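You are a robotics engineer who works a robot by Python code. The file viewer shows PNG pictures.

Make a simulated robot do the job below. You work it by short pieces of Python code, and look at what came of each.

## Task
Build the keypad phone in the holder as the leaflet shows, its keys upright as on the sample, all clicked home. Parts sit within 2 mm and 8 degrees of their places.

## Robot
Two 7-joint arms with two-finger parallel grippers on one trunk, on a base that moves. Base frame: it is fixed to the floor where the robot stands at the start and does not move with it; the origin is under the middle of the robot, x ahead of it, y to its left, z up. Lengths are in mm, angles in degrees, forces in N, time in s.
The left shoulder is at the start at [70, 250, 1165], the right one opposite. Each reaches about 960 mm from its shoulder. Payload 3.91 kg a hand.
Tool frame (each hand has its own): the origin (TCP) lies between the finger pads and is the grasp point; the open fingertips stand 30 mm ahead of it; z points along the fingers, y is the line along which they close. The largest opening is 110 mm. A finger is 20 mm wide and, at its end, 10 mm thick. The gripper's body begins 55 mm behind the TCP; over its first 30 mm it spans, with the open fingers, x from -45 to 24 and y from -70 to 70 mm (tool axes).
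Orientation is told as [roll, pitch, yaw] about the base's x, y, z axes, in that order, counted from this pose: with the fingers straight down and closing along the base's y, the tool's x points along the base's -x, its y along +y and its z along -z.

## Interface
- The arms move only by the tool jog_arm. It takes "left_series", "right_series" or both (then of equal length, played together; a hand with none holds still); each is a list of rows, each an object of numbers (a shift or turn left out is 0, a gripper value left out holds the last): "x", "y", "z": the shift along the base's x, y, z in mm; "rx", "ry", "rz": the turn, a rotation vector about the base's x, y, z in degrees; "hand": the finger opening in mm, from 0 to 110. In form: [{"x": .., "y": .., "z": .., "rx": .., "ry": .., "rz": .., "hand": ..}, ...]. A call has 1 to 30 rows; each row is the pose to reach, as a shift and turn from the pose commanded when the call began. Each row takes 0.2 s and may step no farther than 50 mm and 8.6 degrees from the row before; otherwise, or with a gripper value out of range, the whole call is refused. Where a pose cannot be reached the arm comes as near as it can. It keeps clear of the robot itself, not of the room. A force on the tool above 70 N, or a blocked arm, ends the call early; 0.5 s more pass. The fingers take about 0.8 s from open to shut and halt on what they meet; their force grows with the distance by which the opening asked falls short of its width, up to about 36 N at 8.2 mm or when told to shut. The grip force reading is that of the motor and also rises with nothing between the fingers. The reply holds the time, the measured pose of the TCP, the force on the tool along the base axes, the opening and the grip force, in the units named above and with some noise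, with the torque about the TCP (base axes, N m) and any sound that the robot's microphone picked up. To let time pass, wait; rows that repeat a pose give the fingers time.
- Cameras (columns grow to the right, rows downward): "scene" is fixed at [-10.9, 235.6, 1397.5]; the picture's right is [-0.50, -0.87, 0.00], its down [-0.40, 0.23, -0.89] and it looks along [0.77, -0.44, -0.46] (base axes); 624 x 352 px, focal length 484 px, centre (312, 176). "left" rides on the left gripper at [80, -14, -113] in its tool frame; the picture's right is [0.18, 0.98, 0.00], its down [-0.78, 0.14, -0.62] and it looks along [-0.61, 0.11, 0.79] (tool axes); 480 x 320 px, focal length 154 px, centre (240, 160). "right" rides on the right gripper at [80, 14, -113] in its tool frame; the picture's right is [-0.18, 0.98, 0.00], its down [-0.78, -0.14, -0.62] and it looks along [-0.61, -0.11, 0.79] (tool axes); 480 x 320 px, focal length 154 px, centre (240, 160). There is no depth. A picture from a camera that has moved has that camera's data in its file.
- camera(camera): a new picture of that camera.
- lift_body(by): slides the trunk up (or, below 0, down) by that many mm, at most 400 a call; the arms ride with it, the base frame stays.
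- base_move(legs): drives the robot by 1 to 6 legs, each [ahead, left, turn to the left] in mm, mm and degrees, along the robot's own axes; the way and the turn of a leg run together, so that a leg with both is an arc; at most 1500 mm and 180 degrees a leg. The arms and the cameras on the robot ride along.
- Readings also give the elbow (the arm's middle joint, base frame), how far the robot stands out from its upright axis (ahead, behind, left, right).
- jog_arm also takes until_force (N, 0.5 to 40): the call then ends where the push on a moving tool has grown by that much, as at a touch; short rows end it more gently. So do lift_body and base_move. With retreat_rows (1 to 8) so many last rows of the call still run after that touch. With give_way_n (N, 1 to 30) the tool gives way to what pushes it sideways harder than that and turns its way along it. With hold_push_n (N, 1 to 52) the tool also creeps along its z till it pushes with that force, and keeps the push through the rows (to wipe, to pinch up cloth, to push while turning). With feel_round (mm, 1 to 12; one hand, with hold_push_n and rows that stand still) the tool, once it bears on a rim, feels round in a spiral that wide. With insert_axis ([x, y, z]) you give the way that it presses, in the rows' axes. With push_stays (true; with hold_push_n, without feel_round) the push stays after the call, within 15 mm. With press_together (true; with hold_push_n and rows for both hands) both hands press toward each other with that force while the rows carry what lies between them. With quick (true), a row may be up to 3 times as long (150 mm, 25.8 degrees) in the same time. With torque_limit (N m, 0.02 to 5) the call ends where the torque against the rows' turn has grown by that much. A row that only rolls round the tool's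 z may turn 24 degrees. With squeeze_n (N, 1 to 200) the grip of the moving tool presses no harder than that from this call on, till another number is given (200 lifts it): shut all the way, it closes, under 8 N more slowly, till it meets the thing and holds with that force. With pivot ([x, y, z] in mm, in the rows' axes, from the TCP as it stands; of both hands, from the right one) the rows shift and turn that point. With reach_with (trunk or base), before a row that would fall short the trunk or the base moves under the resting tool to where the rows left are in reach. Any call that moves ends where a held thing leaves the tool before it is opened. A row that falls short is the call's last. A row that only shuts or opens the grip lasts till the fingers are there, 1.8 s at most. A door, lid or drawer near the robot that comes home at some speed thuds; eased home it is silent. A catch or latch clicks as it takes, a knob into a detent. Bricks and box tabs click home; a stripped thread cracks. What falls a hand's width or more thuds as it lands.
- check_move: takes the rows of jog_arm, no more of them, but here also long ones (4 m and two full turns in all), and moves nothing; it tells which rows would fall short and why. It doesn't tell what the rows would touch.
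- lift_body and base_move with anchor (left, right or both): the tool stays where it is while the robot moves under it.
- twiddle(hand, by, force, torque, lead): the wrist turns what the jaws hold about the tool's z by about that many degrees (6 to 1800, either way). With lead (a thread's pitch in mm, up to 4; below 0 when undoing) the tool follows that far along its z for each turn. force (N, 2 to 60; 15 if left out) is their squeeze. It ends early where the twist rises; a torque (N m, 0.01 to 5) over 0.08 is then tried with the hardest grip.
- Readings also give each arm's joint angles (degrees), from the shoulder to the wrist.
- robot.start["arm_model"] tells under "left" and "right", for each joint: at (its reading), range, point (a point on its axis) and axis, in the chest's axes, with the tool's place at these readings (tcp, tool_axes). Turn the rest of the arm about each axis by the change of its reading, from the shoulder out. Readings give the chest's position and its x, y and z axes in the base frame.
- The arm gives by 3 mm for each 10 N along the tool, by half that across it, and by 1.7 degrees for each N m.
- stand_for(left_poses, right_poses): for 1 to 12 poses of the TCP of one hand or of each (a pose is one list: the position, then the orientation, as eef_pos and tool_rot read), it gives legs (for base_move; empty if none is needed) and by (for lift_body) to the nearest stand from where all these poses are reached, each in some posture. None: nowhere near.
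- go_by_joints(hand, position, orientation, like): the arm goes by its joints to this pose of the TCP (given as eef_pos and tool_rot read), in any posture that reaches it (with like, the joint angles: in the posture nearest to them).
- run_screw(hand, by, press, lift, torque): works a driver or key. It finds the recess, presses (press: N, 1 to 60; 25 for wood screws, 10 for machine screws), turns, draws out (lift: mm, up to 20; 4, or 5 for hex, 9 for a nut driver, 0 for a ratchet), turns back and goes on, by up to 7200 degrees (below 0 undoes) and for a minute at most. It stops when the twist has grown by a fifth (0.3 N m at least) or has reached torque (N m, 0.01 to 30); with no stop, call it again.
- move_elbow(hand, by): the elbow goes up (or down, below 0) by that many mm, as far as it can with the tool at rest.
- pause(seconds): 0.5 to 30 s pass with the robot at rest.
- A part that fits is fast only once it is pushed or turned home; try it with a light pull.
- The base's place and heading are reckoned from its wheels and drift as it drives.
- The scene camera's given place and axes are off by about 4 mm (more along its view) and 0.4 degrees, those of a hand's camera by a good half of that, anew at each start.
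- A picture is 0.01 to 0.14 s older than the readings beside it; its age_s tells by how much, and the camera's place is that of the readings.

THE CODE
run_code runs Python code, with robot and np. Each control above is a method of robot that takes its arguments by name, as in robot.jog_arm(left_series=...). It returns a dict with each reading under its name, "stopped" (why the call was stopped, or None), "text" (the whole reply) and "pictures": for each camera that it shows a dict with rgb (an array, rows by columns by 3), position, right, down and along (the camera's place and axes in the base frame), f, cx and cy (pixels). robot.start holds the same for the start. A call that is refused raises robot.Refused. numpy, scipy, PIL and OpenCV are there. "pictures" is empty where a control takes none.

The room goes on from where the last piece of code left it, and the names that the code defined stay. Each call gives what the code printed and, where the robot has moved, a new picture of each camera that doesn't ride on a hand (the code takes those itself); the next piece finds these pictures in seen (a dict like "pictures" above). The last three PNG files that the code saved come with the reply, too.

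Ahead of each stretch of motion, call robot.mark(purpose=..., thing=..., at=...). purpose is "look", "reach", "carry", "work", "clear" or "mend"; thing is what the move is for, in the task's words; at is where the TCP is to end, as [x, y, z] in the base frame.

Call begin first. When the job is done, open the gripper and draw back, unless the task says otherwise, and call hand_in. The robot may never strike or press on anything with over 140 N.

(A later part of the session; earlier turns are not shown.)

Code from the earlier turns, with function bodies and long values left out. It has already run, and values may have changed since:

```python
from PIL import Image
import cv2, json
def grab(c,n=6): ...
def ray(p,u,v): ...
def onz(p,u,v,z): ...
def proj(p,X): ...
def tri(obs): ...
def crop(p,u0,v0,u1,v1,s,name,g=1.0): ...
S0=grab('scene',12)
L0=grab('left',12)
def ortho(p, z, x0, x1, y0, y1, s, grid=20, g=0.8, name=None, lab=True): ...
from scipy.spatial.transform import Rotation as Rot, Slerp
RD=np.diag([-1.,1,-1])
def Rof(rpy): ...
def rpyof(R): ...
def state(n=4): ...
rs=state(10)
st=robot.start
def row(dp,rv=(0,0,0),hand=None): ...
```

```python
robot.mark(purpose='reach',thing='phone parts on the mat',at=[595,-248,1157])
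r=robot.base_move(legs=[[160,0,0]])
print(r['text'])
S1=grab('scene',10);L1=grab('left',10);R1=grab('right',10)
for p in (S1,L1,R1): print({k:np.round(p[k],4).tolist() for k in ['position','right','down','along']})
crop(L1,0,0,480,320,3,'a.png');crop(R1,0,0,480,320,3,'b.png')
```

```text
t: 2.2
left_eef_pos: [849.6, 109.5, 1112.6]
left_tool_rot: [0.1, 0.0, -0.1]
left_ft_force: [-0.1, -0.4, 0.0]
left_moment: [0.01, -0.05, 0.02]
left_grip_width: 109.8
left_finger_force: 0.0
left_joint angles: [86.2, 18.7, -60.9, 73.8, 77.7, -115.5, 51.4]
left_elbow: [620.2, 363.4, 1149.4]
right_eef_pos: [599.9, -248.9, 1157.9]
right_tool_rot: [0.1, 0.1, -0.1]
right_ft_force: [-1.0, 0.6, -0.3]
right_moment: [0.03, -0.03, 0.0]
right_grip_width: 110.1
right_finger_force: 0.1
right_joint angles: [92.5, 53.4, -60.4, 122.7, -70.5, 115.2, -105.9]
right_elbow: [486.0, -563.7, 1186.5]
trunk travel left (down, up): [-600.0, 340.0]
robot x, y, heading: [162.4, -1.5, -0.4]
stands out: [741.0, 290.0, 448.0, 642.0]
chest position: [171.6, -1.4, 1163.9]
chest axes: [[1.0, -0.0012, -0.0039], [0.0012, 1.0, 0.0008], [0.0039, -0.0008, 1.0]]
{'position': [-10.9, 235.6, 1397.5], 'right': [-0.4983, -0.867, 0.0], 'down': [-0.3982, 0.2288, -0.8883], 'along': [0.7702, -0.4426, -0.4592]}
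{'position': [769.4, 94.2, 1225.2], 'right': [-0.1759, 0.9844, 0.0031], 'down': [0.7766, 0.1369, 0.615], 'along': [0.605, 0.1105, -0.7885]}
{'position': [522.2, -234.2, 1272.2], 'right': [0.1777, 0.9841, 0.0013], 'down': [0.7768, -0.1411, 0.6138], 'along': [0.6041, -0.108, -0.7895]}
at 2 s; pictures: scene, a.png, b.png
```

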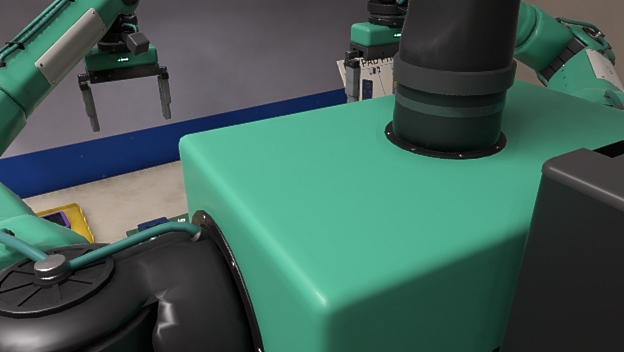

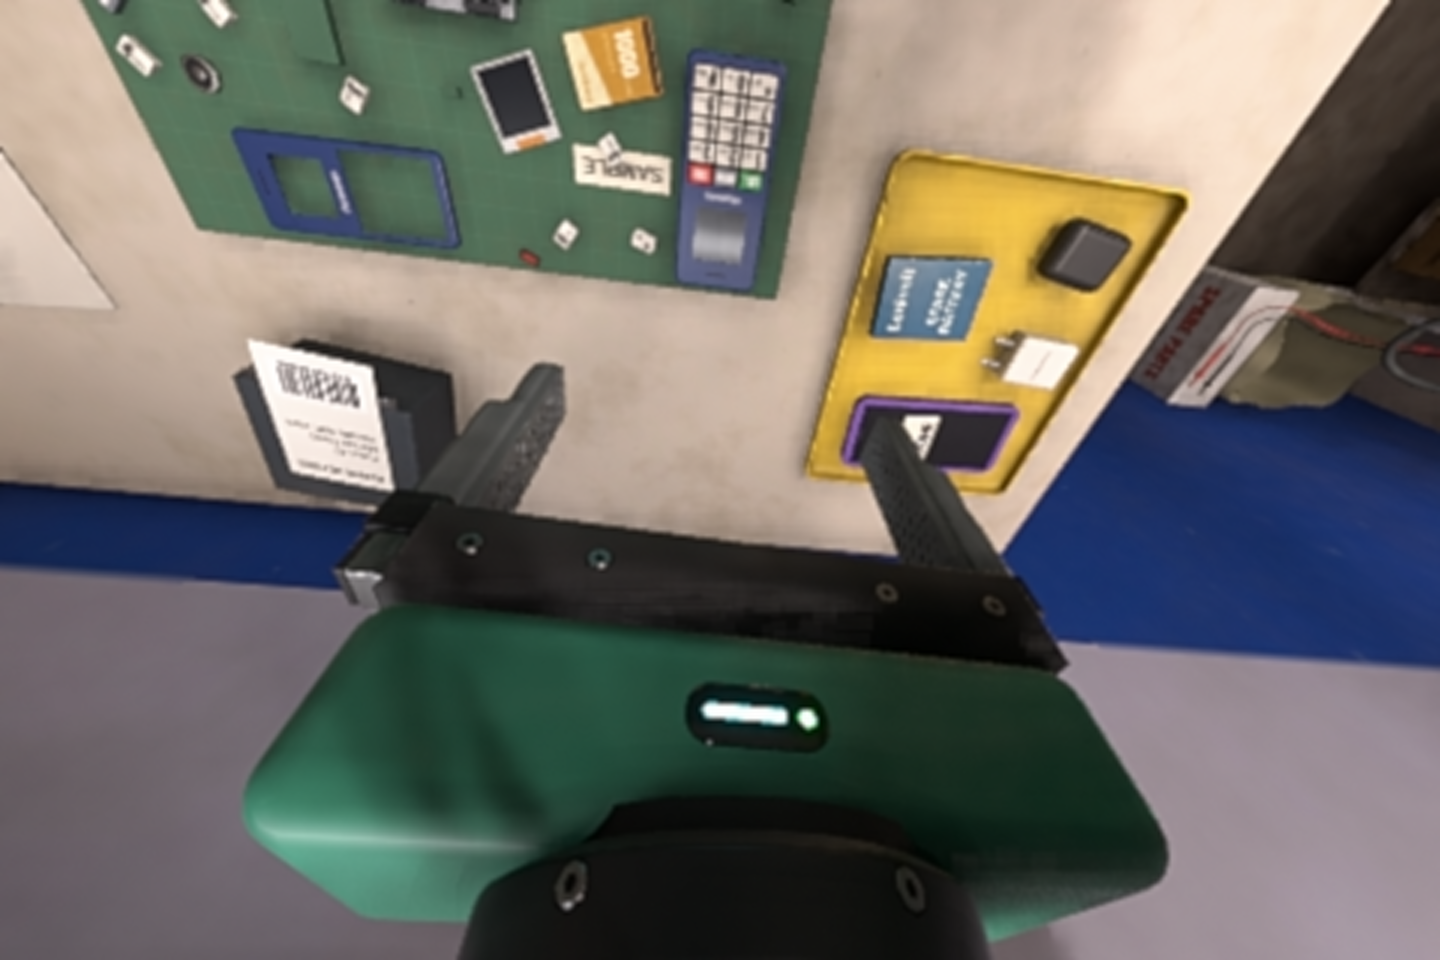

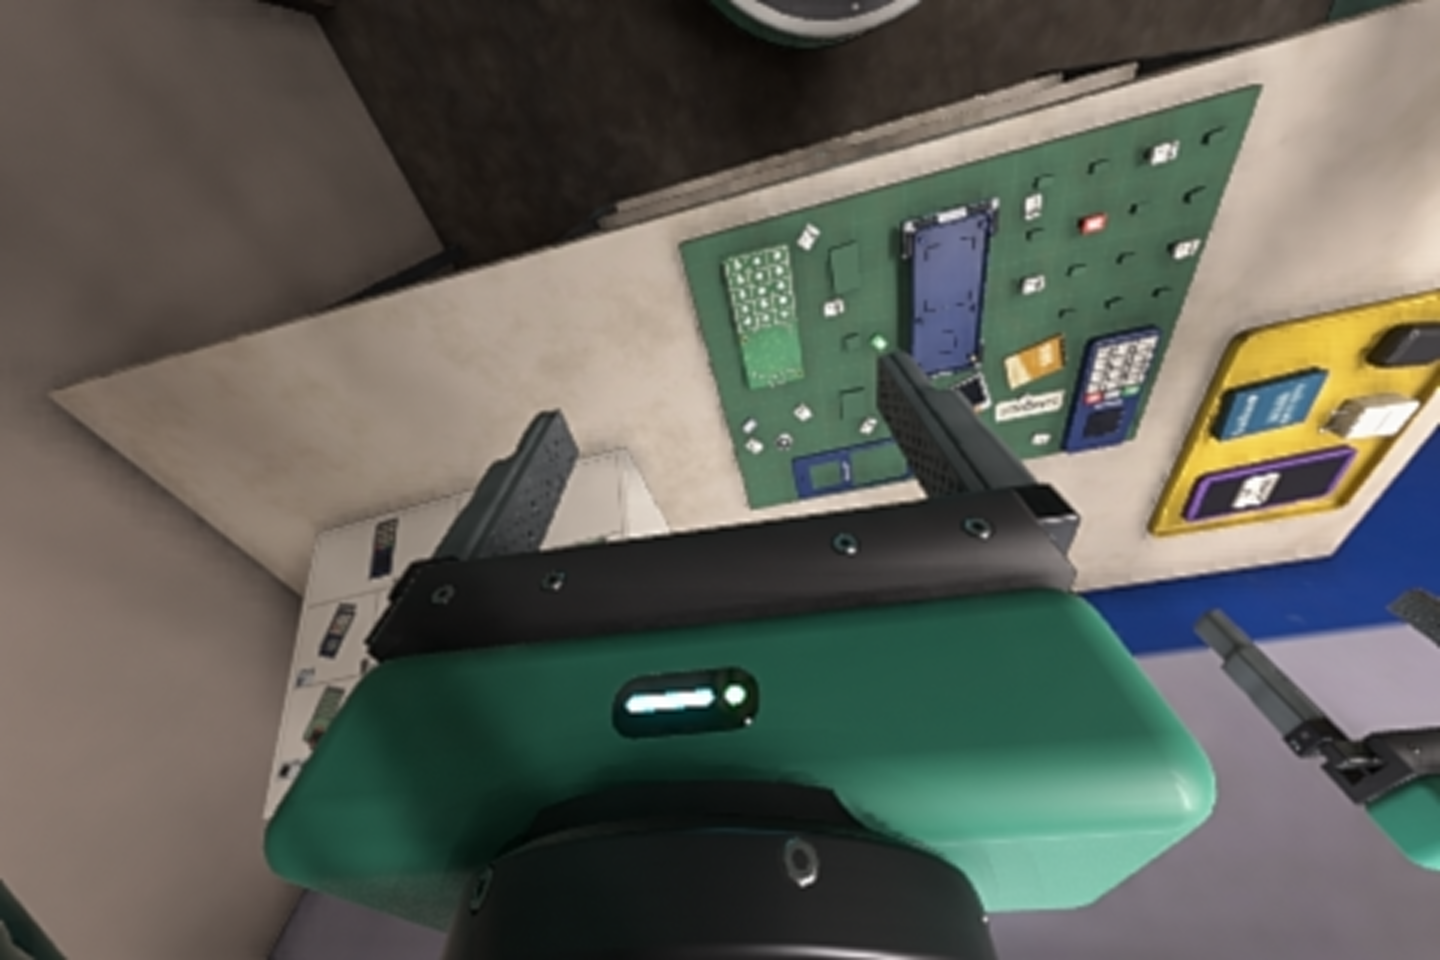

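```python
A=onz(S0,325+360/7,30+1095/7,853);B=onz(S0,325+1125/7,30+785/7,853)
e=(B-A)/np.linalg.norm(B-A)
o,d=ray(S0,325+80/7,30+215/7); TL=o+d*((A-o)@e)/(d@e); print(A,B,TL,np.linalg.norm(TL-A),np.linalg.norm(B-A))
up=(TL-A)/np.linalg.norm(TL-A); nrm=np.cross(e,up); print(up,nrm)
last=r
POS={h:np.array(r[h+'_eef_pos']) for h in ['left','right']}
ROT={h:Rof(r[h+'_tool_rot']) for h in ['left','right']}
C=A+e*215+up*200
print(C)
def campose(h,P,R):
    if h=='left': c=[80,-14,-113];rt=[.179,.984,0];dn=[-.776,.141,-.614];al=[-.604,.11,.789]
    else: c=[80,14,-113];rt=[-.179,.984,0];dn=[-.776,-.141,-.614];al=[-.604,-.11,.789]
    return dict(position=P+R@c,right=R@rt,down=R@dn,along=R@al,f=154.5,cx=240,cy=160)
for P,rpy in [([790,-610,1065],[0,-55,8]),([800,-610,1060],[0,-60,8])]:
    q=campose('right',np.array(P),Rof(rpy))
    print(q['position'],(q['position']-A)@nrm, (np.array(P)+Rof(rpy)[:,2]*30-A)@nrm)
    print(proj(q,[TL,TL+e*430,A+up*100,B+up*100,A,B,C]).round())
    rv=Rot.from_matrix(Rof(rpy)@ROT['right'].T).as_rotvec(degrees=True)
    print(robot.check_move(right_series=[row(P-POS['right'],rv)])['text'])
```

```text
[ 780.45790573 -394.06356892  853.        ] [ 838.17527082 -820.53190112  853.        ] [ 934.46088141 -373.22111638 1119.01182472] 308.08053368692754 430.35628565885014
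[0.49987896 0.06765261 0.86344899] [-0.85564836 -0.11580173  0.50443617]
[ 909.26848788 -593.59067936 1025.6897974 ]
[ 650.94866944 -615.40480405 1064.28197376] 243.0243314493438 93.88301697134685
[[ 365.  164.]
 [ 155.  191.]
 [ 412.   20.]
 [  88.   89.]
 [ 463. -140.]
 [  24.   -7.]
 [ 244.  129.]]
right hand would fall short: row 1 (row 1: joint 7 at its end (1 is at the shoulder); short by 44.0 mm and 6.0 degrees; another posture of the arm reaches the last pose; with reach_with the robot looks for a place from which the rows are in reach)
[ 661.53235848 -615.3227719  1047.2179677 ] 225.35121401239417 82.70362419842687
[[ 368.  159.]
 [ 153.  188.]
 [ 433.    3.]
 [  72.   83.]
 [ 524. -214.]
 [ -18.  -32.]
 [ 244.  125.]]
right hand would fall short: row 1 (row 1: joint 7 at its end (1 is at the shoulder); short by 40.0 mm and 6.0 degrees; another posture of the arm reaches the last pose; with reach_with the robot looks for a place from which the rows are in reach)
at 2 s; pictures: scene
```

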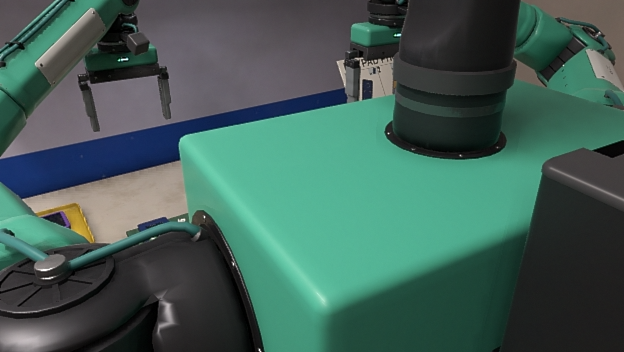

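```python
def hand_for_cam(h,cam,R):
    c=[80,-14,-113] if h=='left' else [80,14,-113]
    return cam-R@c
def clearance(P,R):
    pts=[[x,y,30] for x in(-10,10) for y in(-65,65)]+[[x,y,-55] for x in(-45,24) for y in(-75,75)]+[[x,y,-130] for x in(-45,45) for y in(-75,75)]
    return min((P+R@np.array(q)-A)@nrm for q in pts)
for rpy in [[0,-45,-10],[0,-45,-5],[0,-50,-10],[0,-45,0]]:
    R=Rof(rpy);P=hand_for_cam('right',A+e*205+up*188+nrm*205,R)
    q=campose('right',P,R)
    print(rpy,P.round(),clearance(P,R))
    print(proj(q,[TL,TL+e*430,A+up*100,B+up*100,C]).round().tolist())
    rv=Rot.from_matrix(R@ROT['right'].T).as_rotvec(degrees=True)
    print(robot.check_move(right_series=[row(P-POS['right'],rv)])['text'])
```

```text
[0, -45, -10] [ 858. -646. 1095.] 37.183218639421504
[[572.0, 138.0], [188.0, 187.0], [794.0, -356.0], [128.0, 75.0], [288.0, 94.0]]
every row is in reach
[0, -45, -5] [ 861. -634. 1095.] 37.634887819044714
[[509.0, 146.0], [173.0, 189.0], [646.0, -218.0], [109.0, 70.0], [274.0, 98.0]]
every row is in reach
[0, -50, -10] [ 860. -646. 1107.] 42.32758726875711
[[567.0, 122.0], [187.0, 174.0], [968.0, -548.0], [118.0, 57.0], [287.0, 78.0]]
every row is in reach
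[0, -45, 0] [ 863. -622. 1095.] 39.21643127297002
[[462.0, 152.0], [156.0, 192.0], [556.0, -138.0], [86.0, 63.0], [261.0, 101.0]]
right hand would fall short: row 1 (row 1: joint 7 at its end (1 is at the shoulder); short by 10.0 mm and 1.0 degrees; another posture of the arm reaches the last pose; with reach_with the robot looks for a place from which the rows are in reach)
at 2 s; pictures: scene
```

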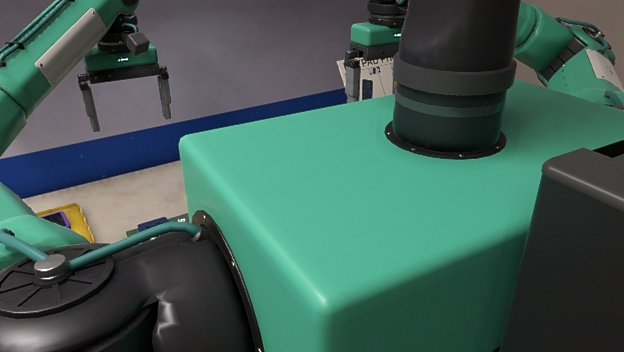

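```python
print(tri([(S0,325+360/7,30+1095/7),(R1,630/3,450/3)]),tri([(S0,325+1125/7,30+785/7),(R1,318/3,530/3)]))
HAND={'left':110.,'right':110.}
CMDP={h:POS[h].copy() for h in POS}; CMDR={h:Rof([0,0,0]) for h in POS}
LOG=[]
def upd(r):
    global last
    last=r; LOG.append({k:v for k,v in r.items() if k!='pictures'})
    for h in ['left','right']:
        POS[h]=np.array(r[h+'_eef_pos']);ROT[h]=Rof(r[h+'_tool_rot'])
def brief(r,hs=('left','right')):
    print('t',r['t'],'stopped:',r['stopped'])
    for h in hs:
        print(' ',h,r[h+'_eef_pos'],r[h+'_tool_rot'],'F',r[h+'_ft_force'],'M',r[h+'_moment'],'w',r[h+'_grip_width'],'gf',r[h+'_finger_force'],'J',r[h+'_joint angles'])
    known=('t:','left_','right_','trunk travel','robot x','stands out','chest ')
    for l in r['text'].split('\n'):
        if not l.startswith(known) : print('  >>',l)
def path(h,wps,step=40.,astep=7.5,n=None):
    """wps: list of (P,R or None,hand or None); corners are rounded by even resampling. Returns rows relative to the commanded pose."""
    Ps=[CMDP[h]];Rs=[CMDR[h]];Hs=[HAND[h]]
    for w in wps:
        Ps.append(np.array(w[0],float));Rs.append(Rs[-1] if len(w)<2 or w[1] is None else w[1]);Hs.append(Hs[-1] if len(w)<3 or w[2] is None else w[2])
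    c=[0]
    for i in range(1,len(Ps)):
        a=np.degrees(Rot.from_matrix(Rs[i]@Rs[i-1].T).magnitude())
        c.append(c[-1]+max(np.linalg.norm(Ps[i]-Ps[i-1])/step,a/astep,1e-3))
    c=np.array(c); N=n or max(1,int(np.ceil(c[-1])))
    if n is None and N>=4: N+=1
    ts=np.arange(1,N+1)/N
    if N>=5:
        w=np.ones(N);w[0]=w[-1]=.5; ts=np.cumsum(w)/w.sum()
    ts=np.minimum(ts*c[-1],c[-1]); sl=Slerp(c,Rot.from_matrix(np.array(Rs)))
    rows=[]
    for t in ts:
        P=np.array([np.interp(t,c,np.array(Ps)[:,k]) for k in range(3)])
        rv=(sl(t)*Rot.from_matrix(CMDR[h]).inv()).as_rotvec(degrees=True)
        rows.append(row(P-CMDP[h],rv,np.interp(t,c,Hs) if abs(Hs[-1]-Hs[0])>1e-6 or len(set(Hs))>1 else None))
    return rows,Ps[-1],Rs[-1],Hs[-1]
def go(left=None,right=None,step=40.,astep=7.5,check=True,show=True,**kw):
    W={h:w for h,w in (('left',left),('right',right)) if w is not None}
    N=max(len(path(h,w,step,astep)[0]) for h,w in W.items())
    out={h:path(h,w,step,astep,n=N) for h,w in W.items()}
    ser={h+'_series':o[0] for h,o in out.items()}
    if check:
        t=robot.check_move(**ser)['text']
        if 'every row is in reach' not in t: print('NOT MOVED:',t); return None
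    r=robot.jog_arm(**ser,**kw); upd(r)
    for h,o in out.items():
        HAND[h]=o[3]
        if r['stopped'] is None: CMDP[h],CMDR[h]=o[1].copy(),o[2].copy()
        else: CMDP[h],CMDR[h]=POS[h].copy(),o[2].copy()
    if show: brief(r,list(W))
    return r
PICS=[]
def shot(h,n=8,tag=''):
    q=grab(h,n); q['h']=h;q['P']=POS[h].copy();q['R']=ROT[h].copy();q['CP']=CMDP[h].copy();q['CR']=CMDR[h].copy();q['w']=last[h+'_grip_width'];q['tag']=tag;q['t']=last['t']
    PICS.append(q); return q
for q,h in ((L1,'left'),(R1,'right')):
    q.update(h=h,P=POS[h].copy(),R=ROT[h].copy(),CP=CMDP[h].copy(),CR=CMDR[h].copy(),w=110,tag='afterdrive',t=2.2);PICS.append(q)
robot.mark(purpose='look',thing='leaflet',at=[852,-625,1105])
r=go(left=[([720,50,1010],Rof([0,0,0]),60)],right=[([852,-625,1105],Rof([0,-50,-5]),110)])
R2=shot('right',12,'leaflet');L2=shot('left',12)
R2f=dict(R2);R2f['rgb']=R2['rgb'][::-1,::-1]
crop(R2f,0,110,480,320,4,'a.png');crop(L2,0,0,480,320,3,'b.png')
```

```text
(array([ 774.77556203, -381.88339623,  860.92934094]), [6.128052537301703, 6.128052537301931]) (array([ 825.75430131, -798.14612494,  859.65601375]), [5.414878717704223, 5.4148787177043385])
t 6.3 stopped: None
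  left [718.7, 51.2, 1009.9] [0.0, 0.0, 0.1] F [-0.3, -0.3, -0.1] M [0.03, 0.0, -0.01] w 60.5 gf 0.0 J [86.3, 25.4, -79.9, 101.7, 88.1, -98.9, 76.0]
  right [851.4, -624.5, 1106.3] [-0.1, -49.9, -5.2] F [-0.2, 0.2, 0.3] M [-0.02, 0.0, 0.01] w 110.1 gf 0.1 J [84.5, 77.5, -73.1, 85.4, -104.5, 52.6, -164.4]
  >> left joints allow a turn about the tool's z of: [240.0, -100.0]
  >> right joints allow a turn about the tool's z of: [340.0, 0.0]
at 6 s; pictures: scene, a.png, b.png
```

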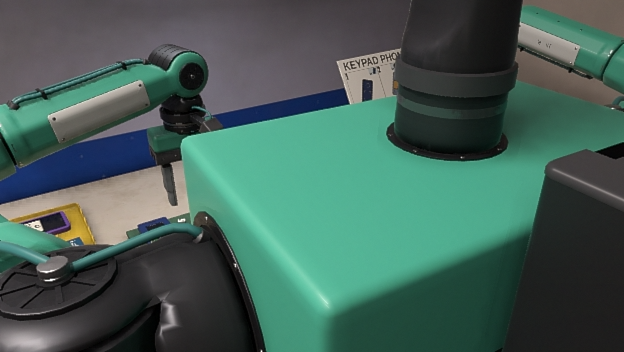

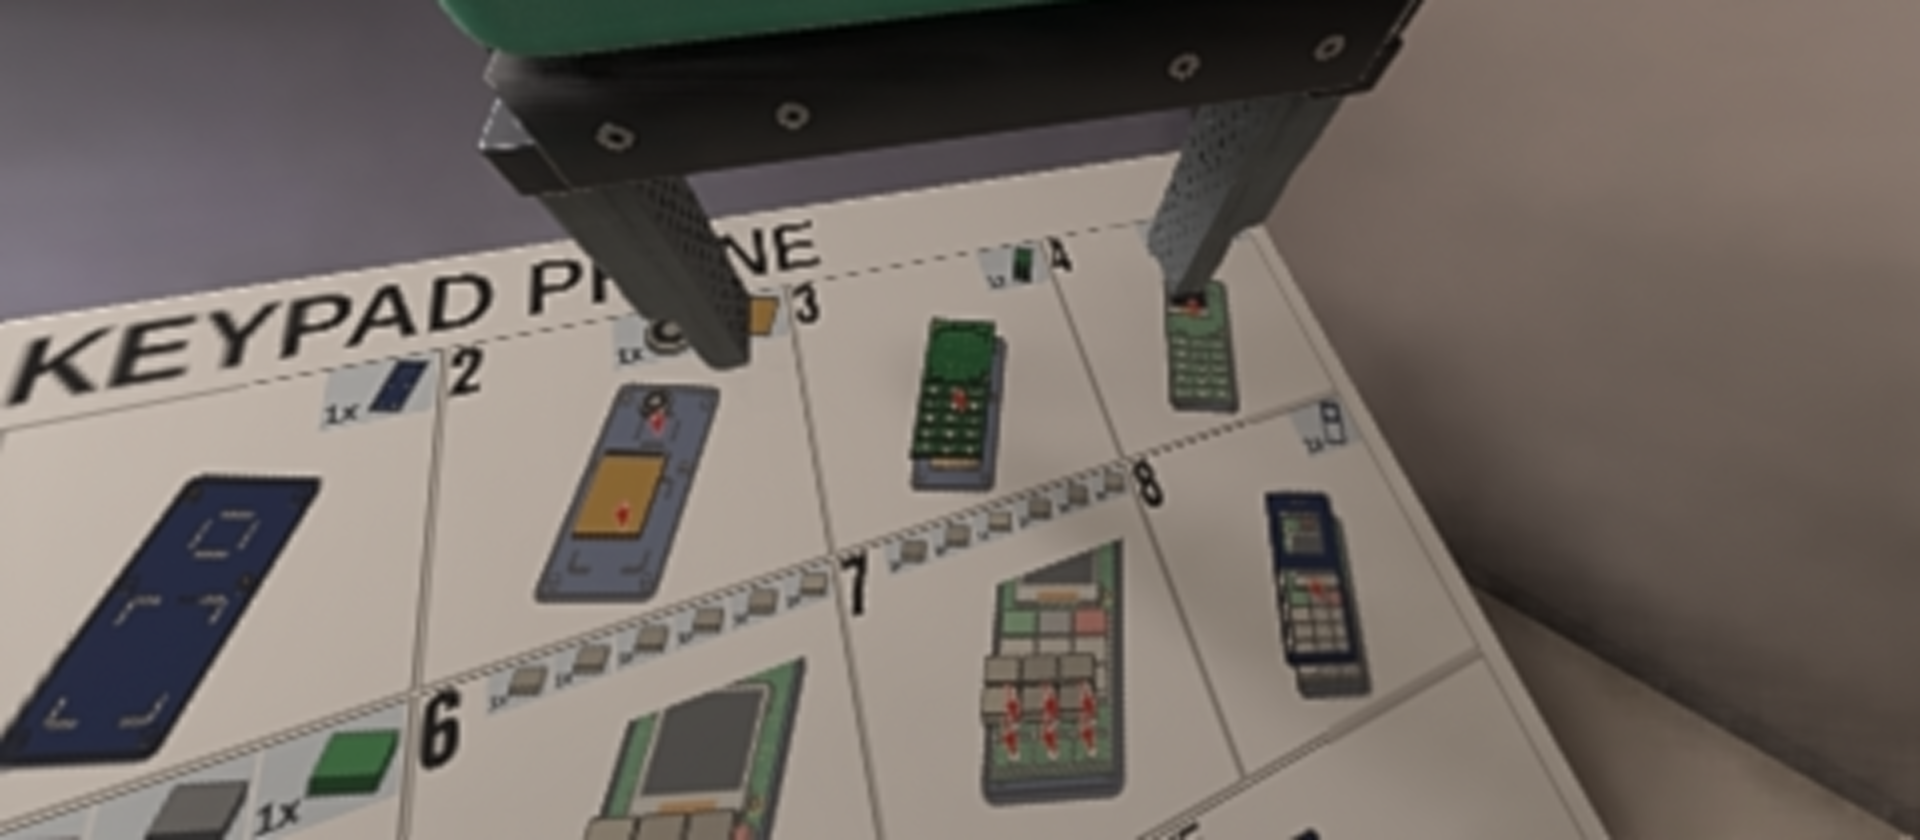

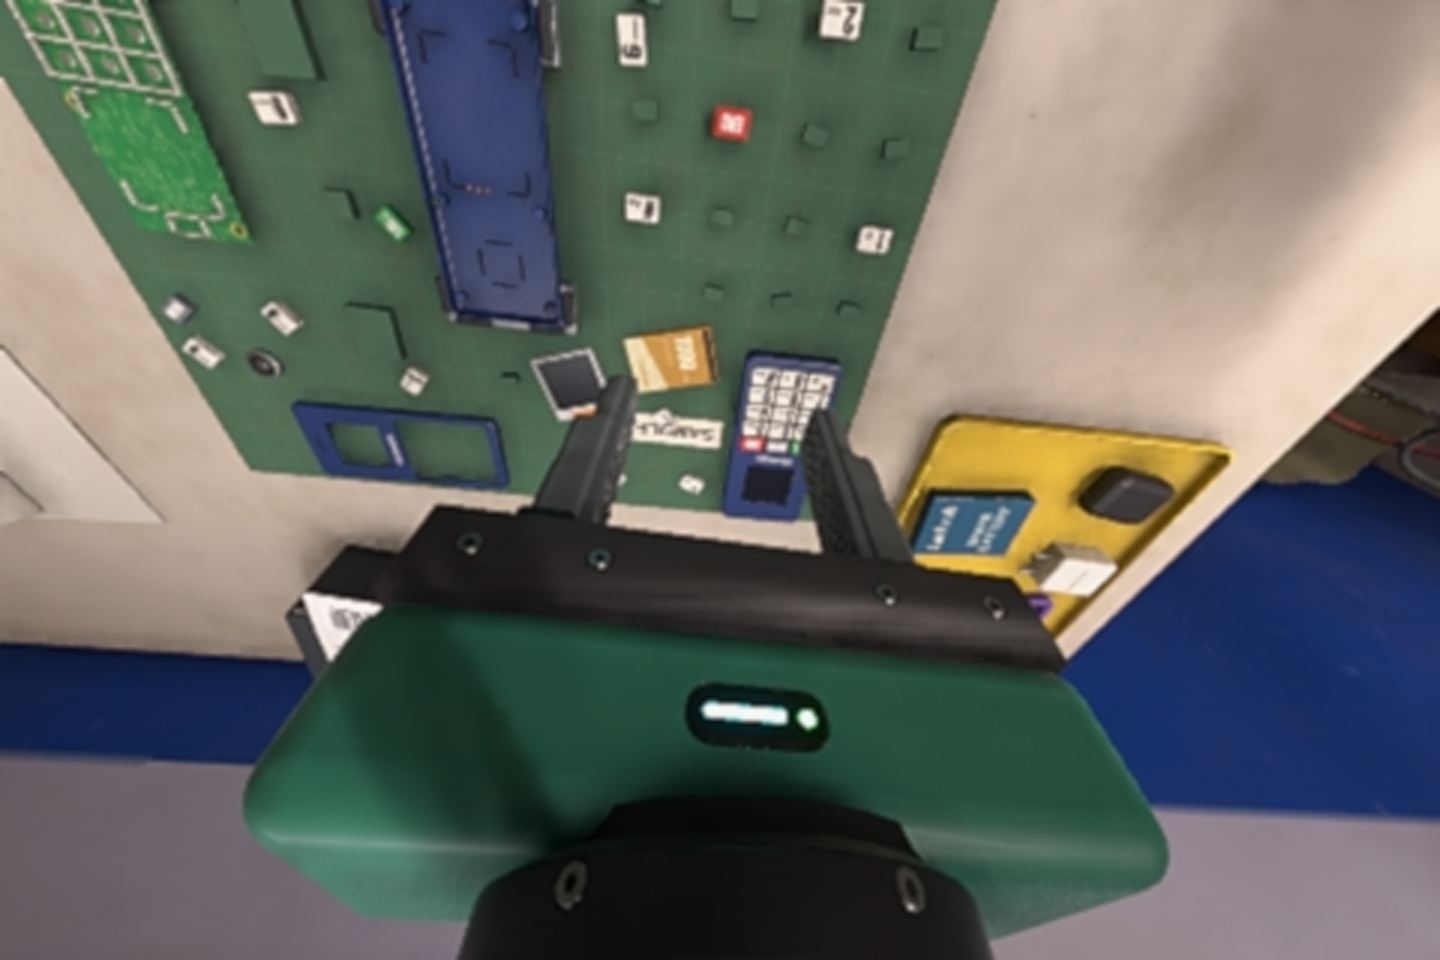

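```python
def rect_leaf(p,a0,a1,b0,b1,s,name,off=-4):
    aa=a0+(np.arange(int((a1-a0)*s))+.5)/s; bb=b1-(np.arange(int((b1-b0)*s))+.5)/s
    X=A+nrm*off+aa[None,:,None]*e+bb[:,None,None]*up
    uv=proj(p,X).astype(np.float32)
    im=cv2.remap(p['rgb'].astype(np.float32),uv[...,0]-.5,uv[...,1]-.5,cv2.INTER_CUBIC)
    Image.fromarray(np.clip(im*1.4,0,255).astype(np.uint8)).save(name)
rect_leaf(R2,60,430,90,310,5,'a.png',off=8)
crop(R2f,270,155,340,220,14,'b.png',0.7)
ortho(L2,862,600,900,-270,170,3.6,name='c.png')
```

```text
at 6 s; pictures: a.png, b.png, c.png
```

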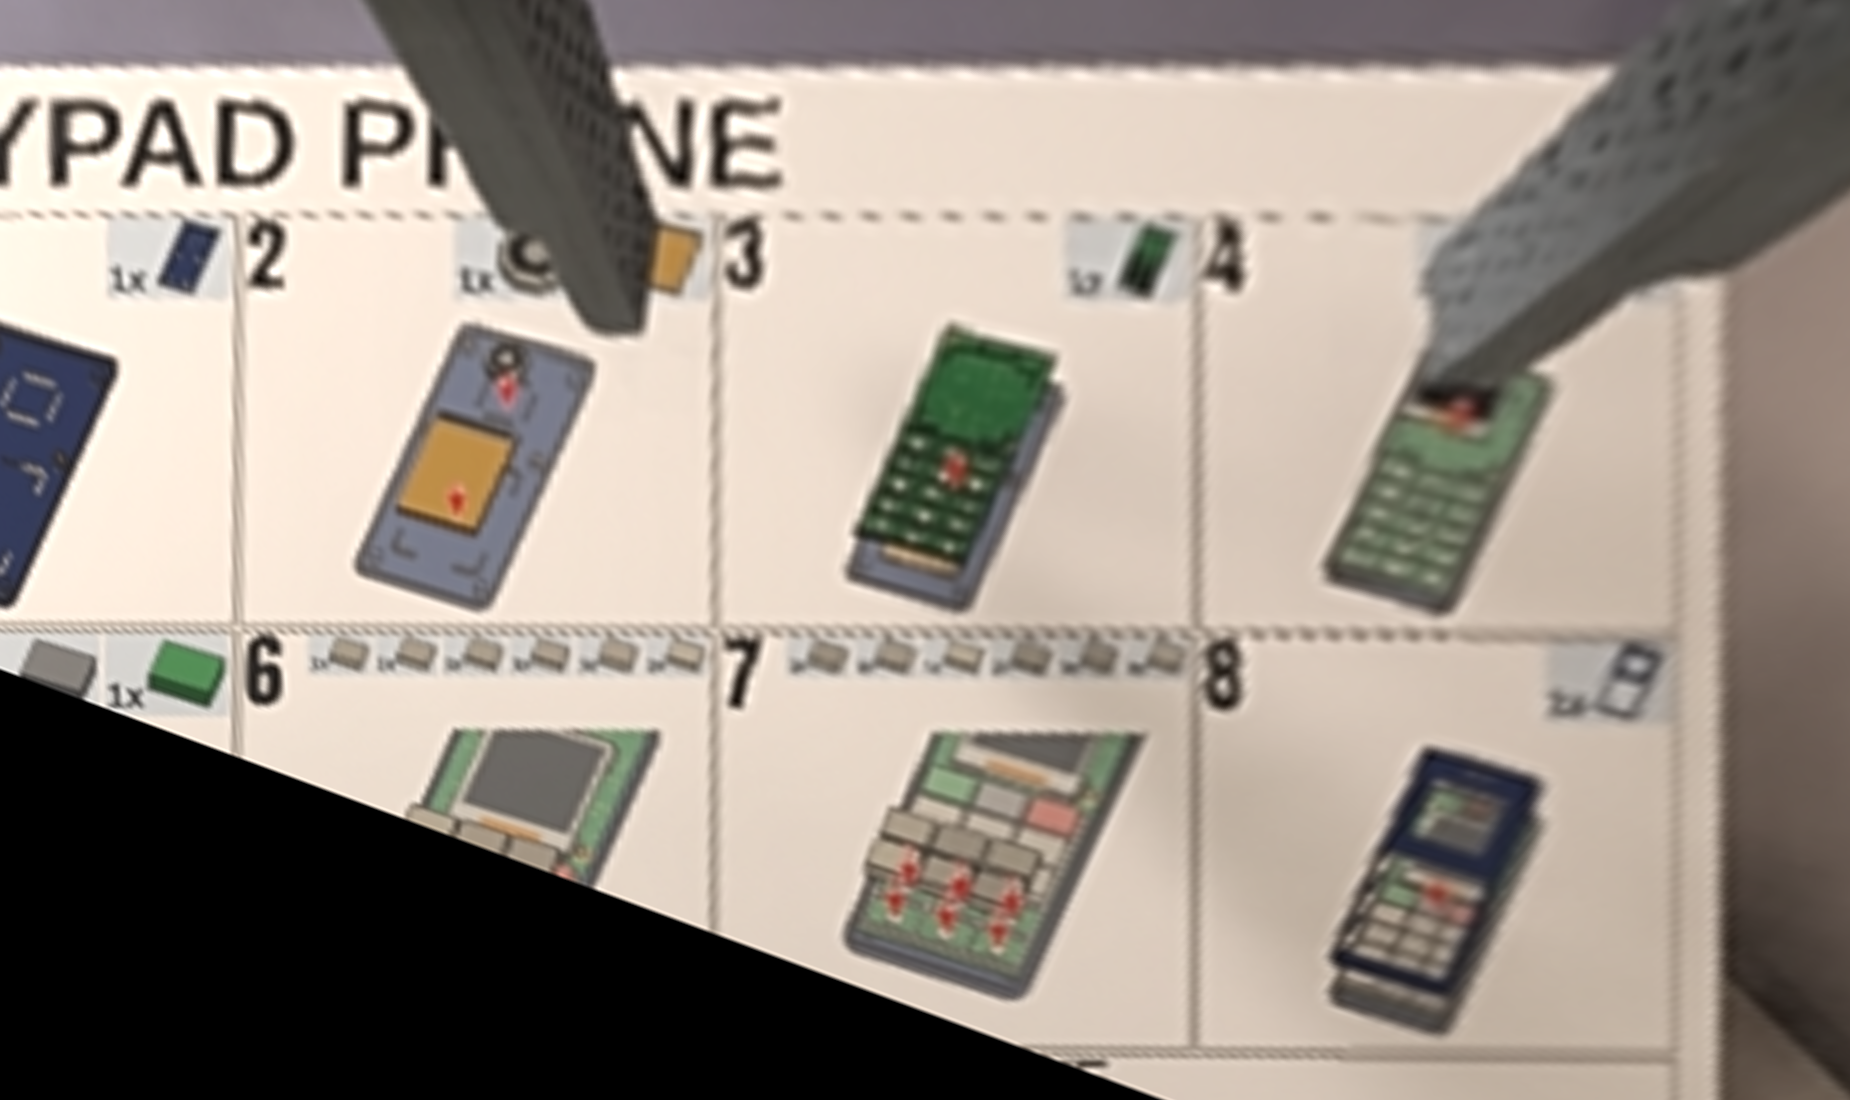

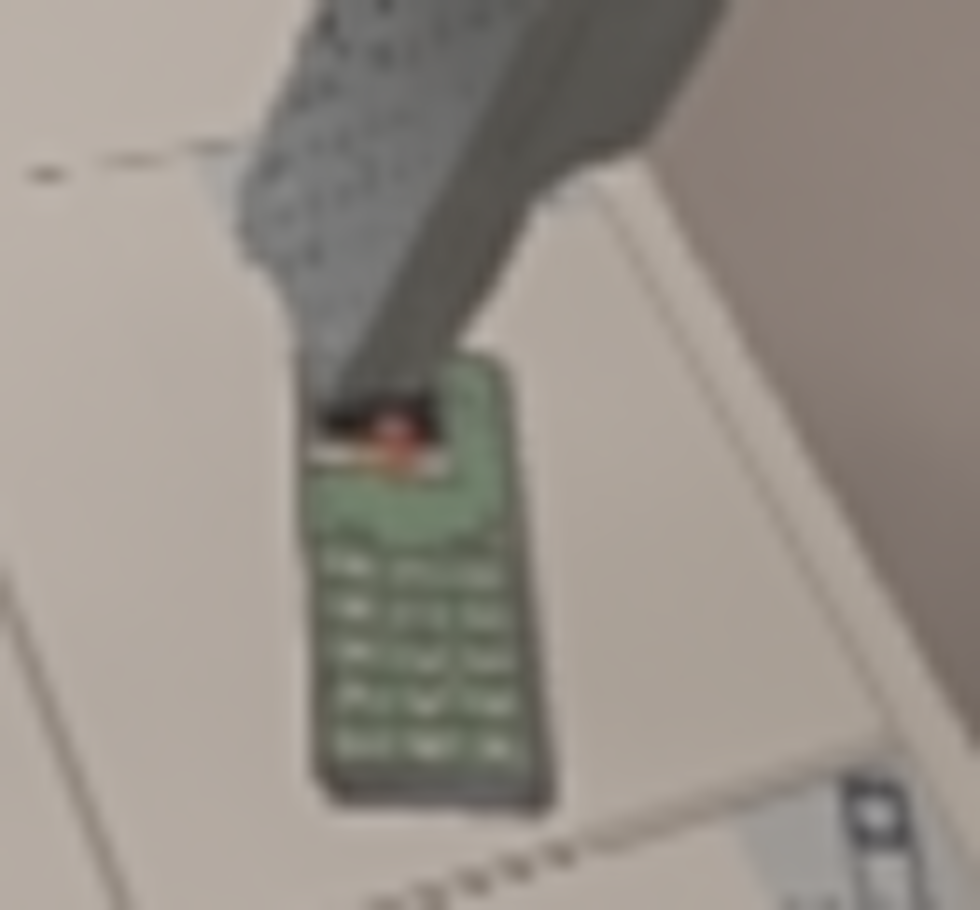

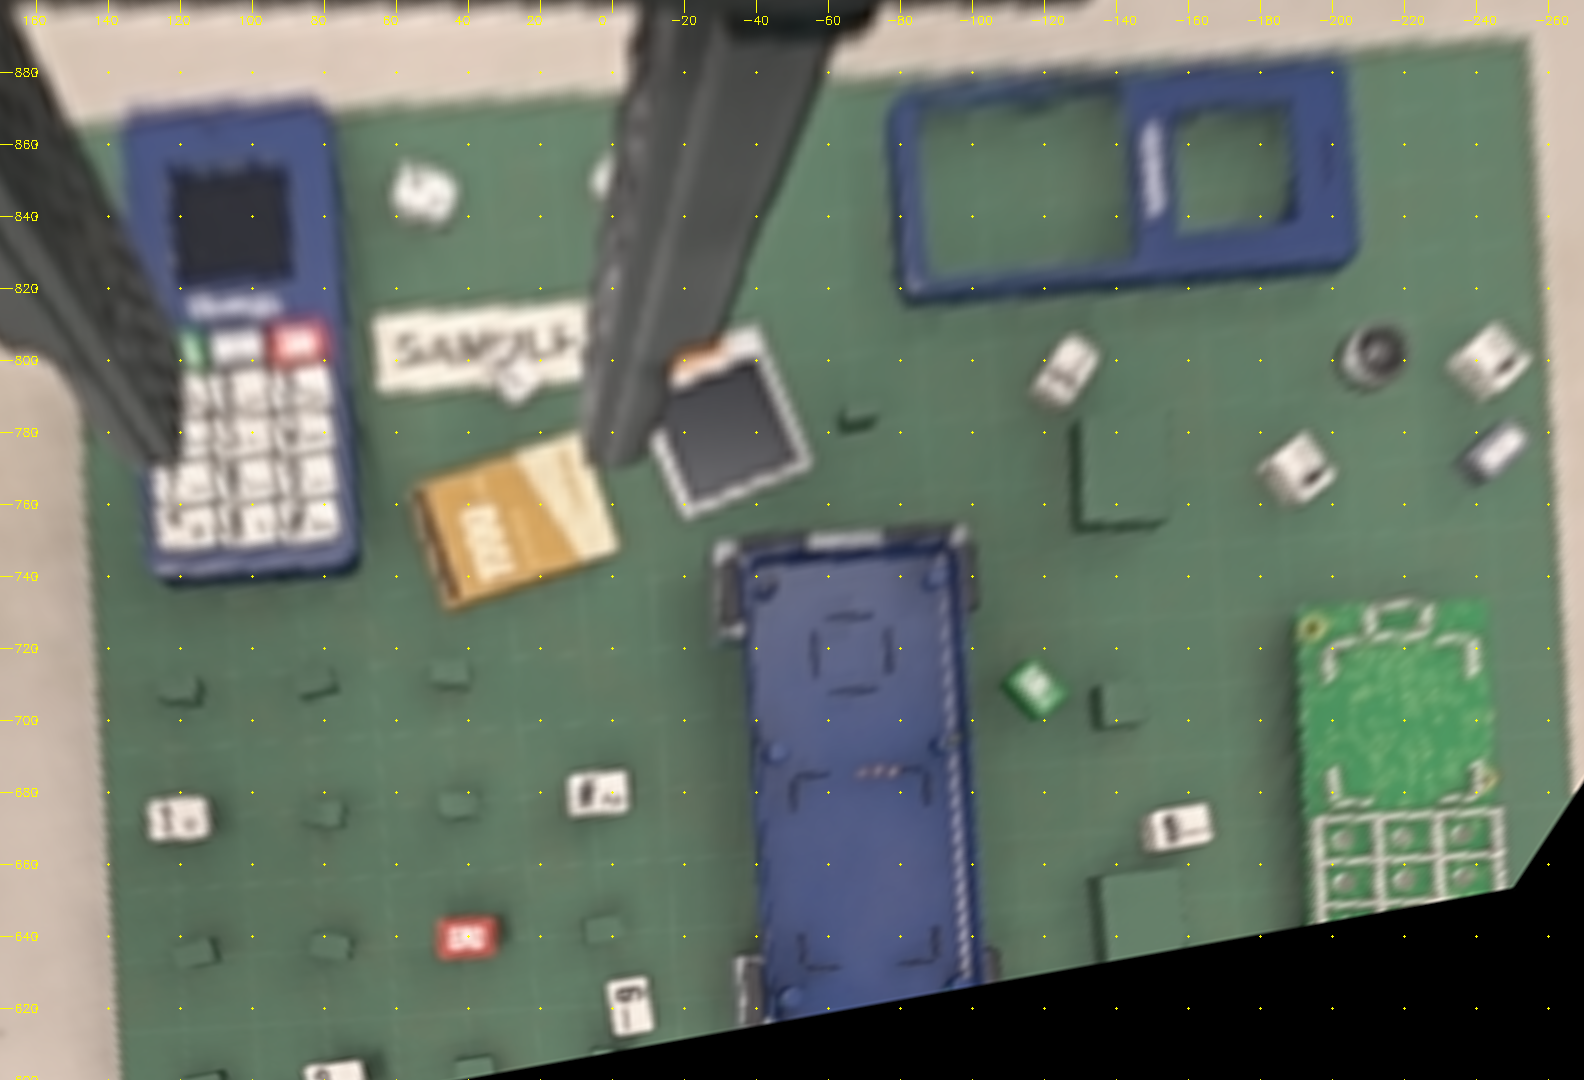

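```python
robot.mark(purpose='reach',thing='speaker',at=[790,-205,950])
r=go(right=[([810,-500,1075],Rof([0,-33,-5]),90),([785,-205,950],Rof([0,0,0]),40)])
R3=shot('right',12,'speaker1')
crop(R3,0,0,480,200,4,'a.png',0.8)
ortho(R3,862,660,900,-280,-20,5.5,name='b.png')
```

```text
t 9.9 stopped: None
  right [785.5, -204.0, 949.5] [0.0, -0.1, -0.3] F [-0.3, 0.3, 0.3] M [-0.01, 0.02, 0.02] w 40.1 gf 0.0 J [82.9, 40.3, -83.6, 95.7, -95.5, 92.1, -124.9]
  >> right joints allow a turn about the tool's z of: [300.0, -40.0]
at 10 s; pictures: scene, a.png, b.png
```

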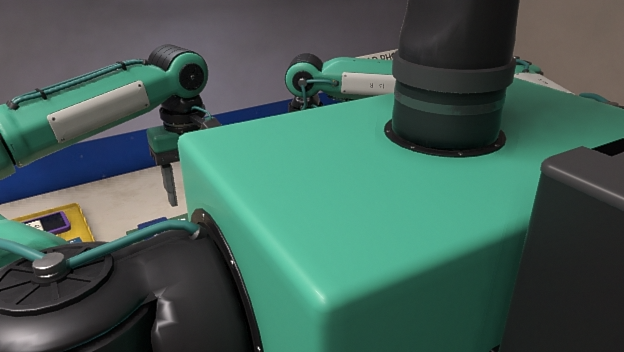

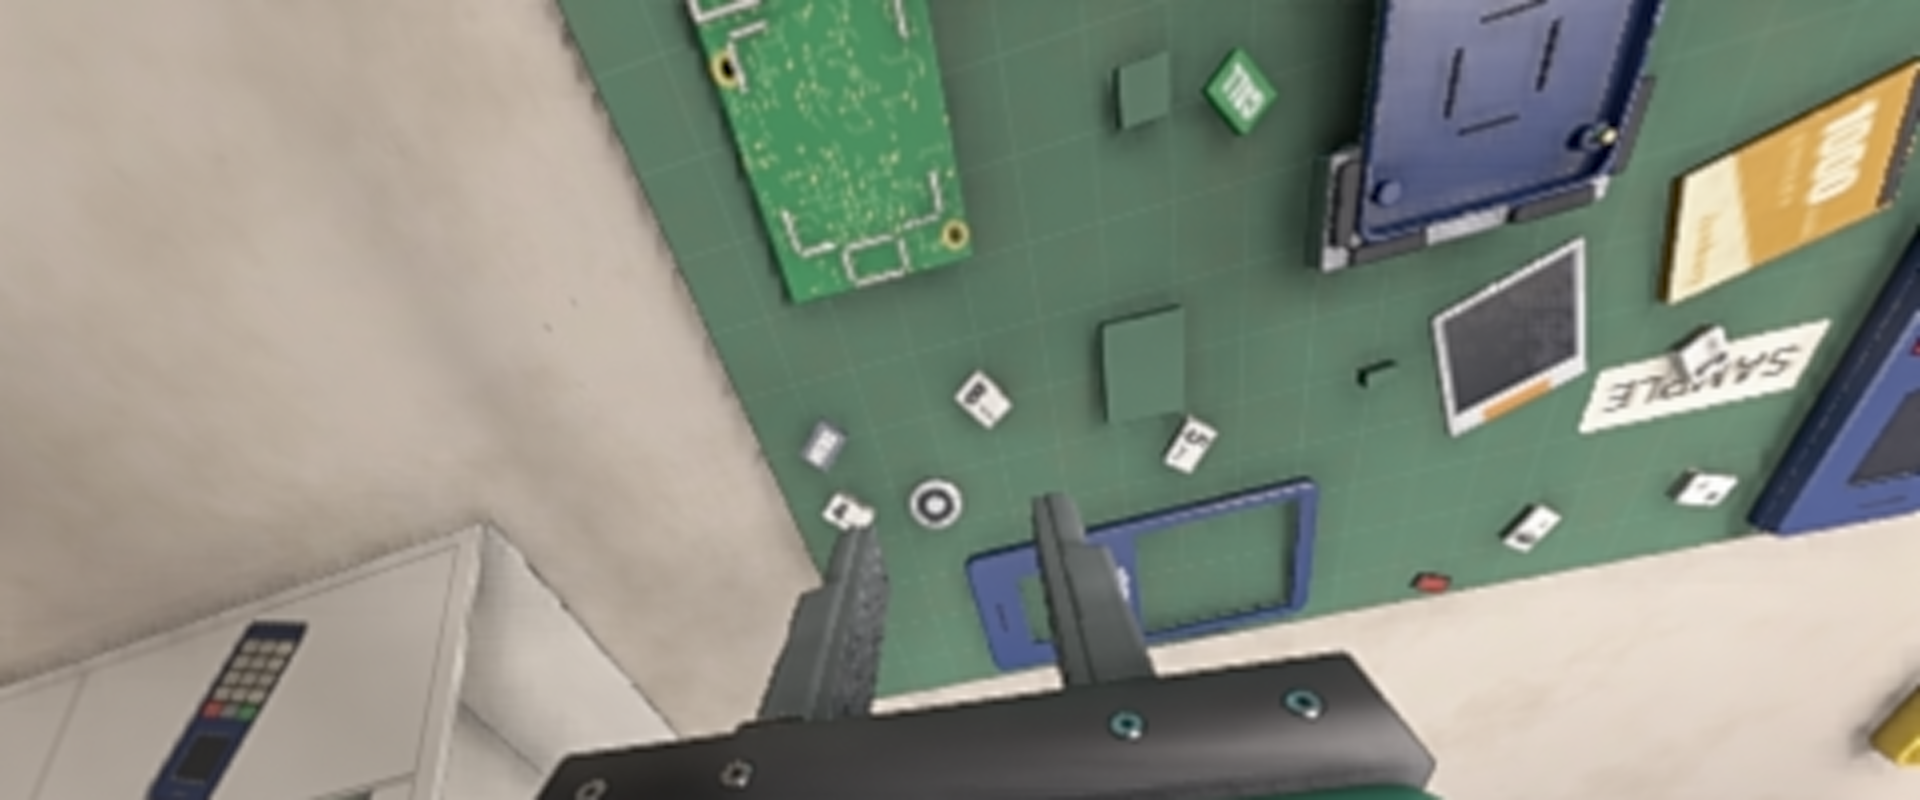

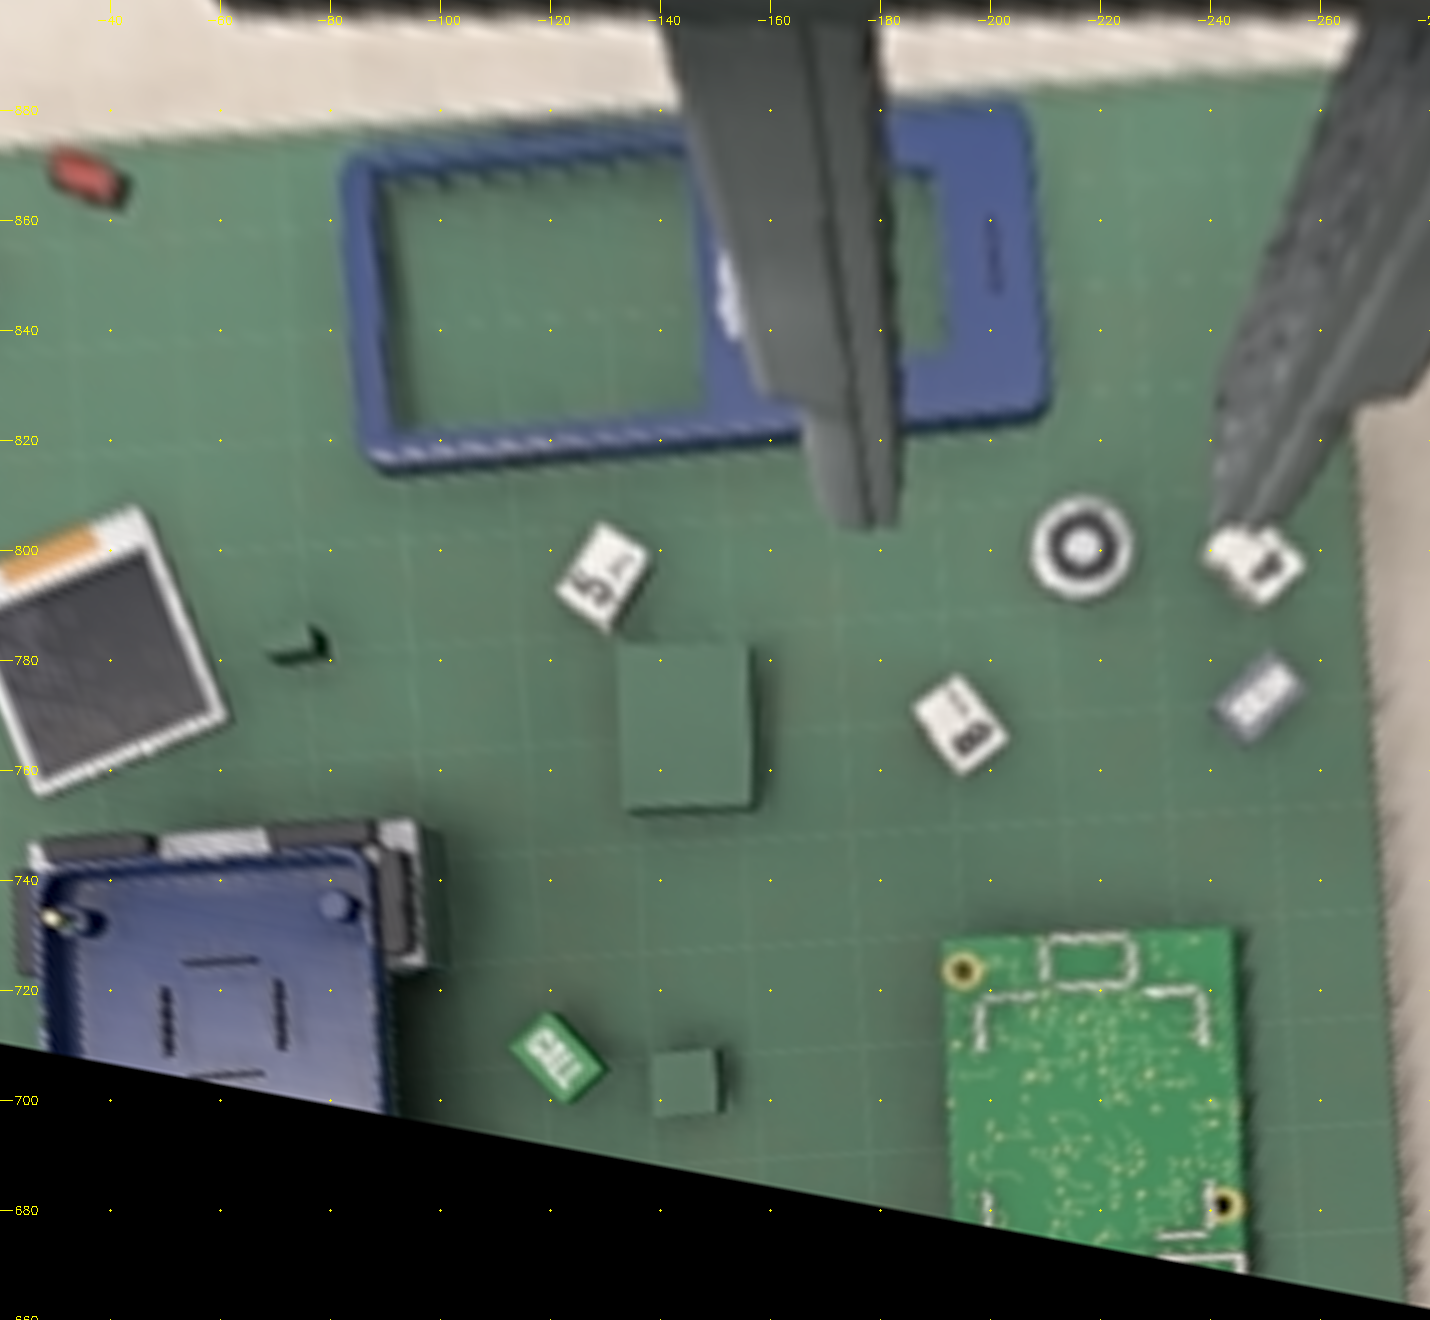

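```python
def overlay(p,u0,v0,u1,v1,s,segs=(),pts=(),g=0.7,name=None,ticks=True):
    M=np.array([[s,0,-u0*s+(s-1)/2],[0,s,-v0*s+(s-1)/2]],np.float32)
    im=cv2.warpAffine(p['rgb'].astype(np.float32),M,(int((u1-u0)*s),int((v1-v0)*s)),flags=cv2.INTER_CUBIC)
    im=(255*(np.clip(im,0,255)/255)**g).astype(np.uint8).copy()
    f=lambda X:tuple(np.round((proj(p,X)-[u0,v0])*s*16).astype(int).tolist())
    for sg in segs:
        col=sg[2] if len(sg)>2 else (255,0,0)
        cv2.line(im,f(sg[0]),f(sg[1]),col,1,cv2.LINE_AA,4)
    for X in pts: cv2.circle(im,f(X),40,(255,0,255),1,cv2.LINE_AA,4)
    if ticks:
        for u in range(int(np.ceil(u0/10)*10),int(u1),10): cv2.line(im,(int((u-u0)*s),0),(int((u-u0)*s),8),(255,255,0));cv2.putText(im,str(u),(int((u-u0)*s)-12,20),0,.4,(255,255,0))
        for v in range(int(np.ceil(v0/10)*10),int(v1),10): cv2.line(im,(0,int((v-v0)*s)),(8,int((v-v0)*s)),(255,255,0));cv2.putText(im,str(v),(10,int((v-v0)*s)+4),0,.4,(255,255,0))
    if name: Image.fromarray(im).save(name)
    return im
def fingersegs(P,R,w):
    S=[]
    for sg in (-1,1):
        c=[[10,sg*w/2],[10,sg*(w/2+10)],[-10,sg*(w/2+10)],[-10,sg*w/2]]
        for i in range(4):
            S.append((P+R@np.array(c[i]+[30]),P+R@np.array(c[(i+1)%4]+[30])))
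            S.append((P+R@np.array(c[i]+[30]),P+R@np.array(c[i]+[0])))
    return S
for q in PICS:
    print(q['h'],q['tag'],(q['R'].T@(q['position']-q['P'])).round(2),(q['CR'].T@(q['position']-q['CP'])).round(2),(q['R'].T@q['right']).round(4),(q['R'].T@q['along']).round(4),q['f'])
overlay(R3,185,105,305,185,13,fingersegs(R3['P'],R3['R'],40),name='a.png')
overlay(R2,140,105,360,200,8,fingersegs(R2['P'],R2['R'],110),name='b.png')
overlay(L2,170,110,310,190,11,fingersegs(L2['P'],L2['R'],60),name='c.png')
```

```text
left afterdrive [  80.17  -15.24 -112.63] [  80.2  -15.3 -112.6] [ 0.1776  0.9841 -0.0014] [-0.6048  0.1102  0.7887] 154.5
right afterdrive [  77.92   14.76 -114.14] [  77.7   14.7 -114.3] [-1.760e-01  9.844e-01  1.000e-04] [-0.6057 -0.1083  0.7883] 154.5
right leaflet [  78.27   13.69 -111.14] [  77.47   14.8  -112.54] [-0.1777  0.9841 -0.0021] [-0.6039 -0.1074  0.7897] 154.5
left  [  81.23  -16.26 -111.7 ] [  82.5  -15.2 -111.6] [0.1777 0.9841 0.001 ] [-0.6088  0.1091  0.7858] 154.5
right speaker1 [  78.67   12.59 -113.04] [  78.3   14.  -112.4] [-0.1776  0.9841 -0.0011] [-0.6067 -0.1086  0.7875] 154.5
at 10 s; pictures: a.png, b.png, c.png
```

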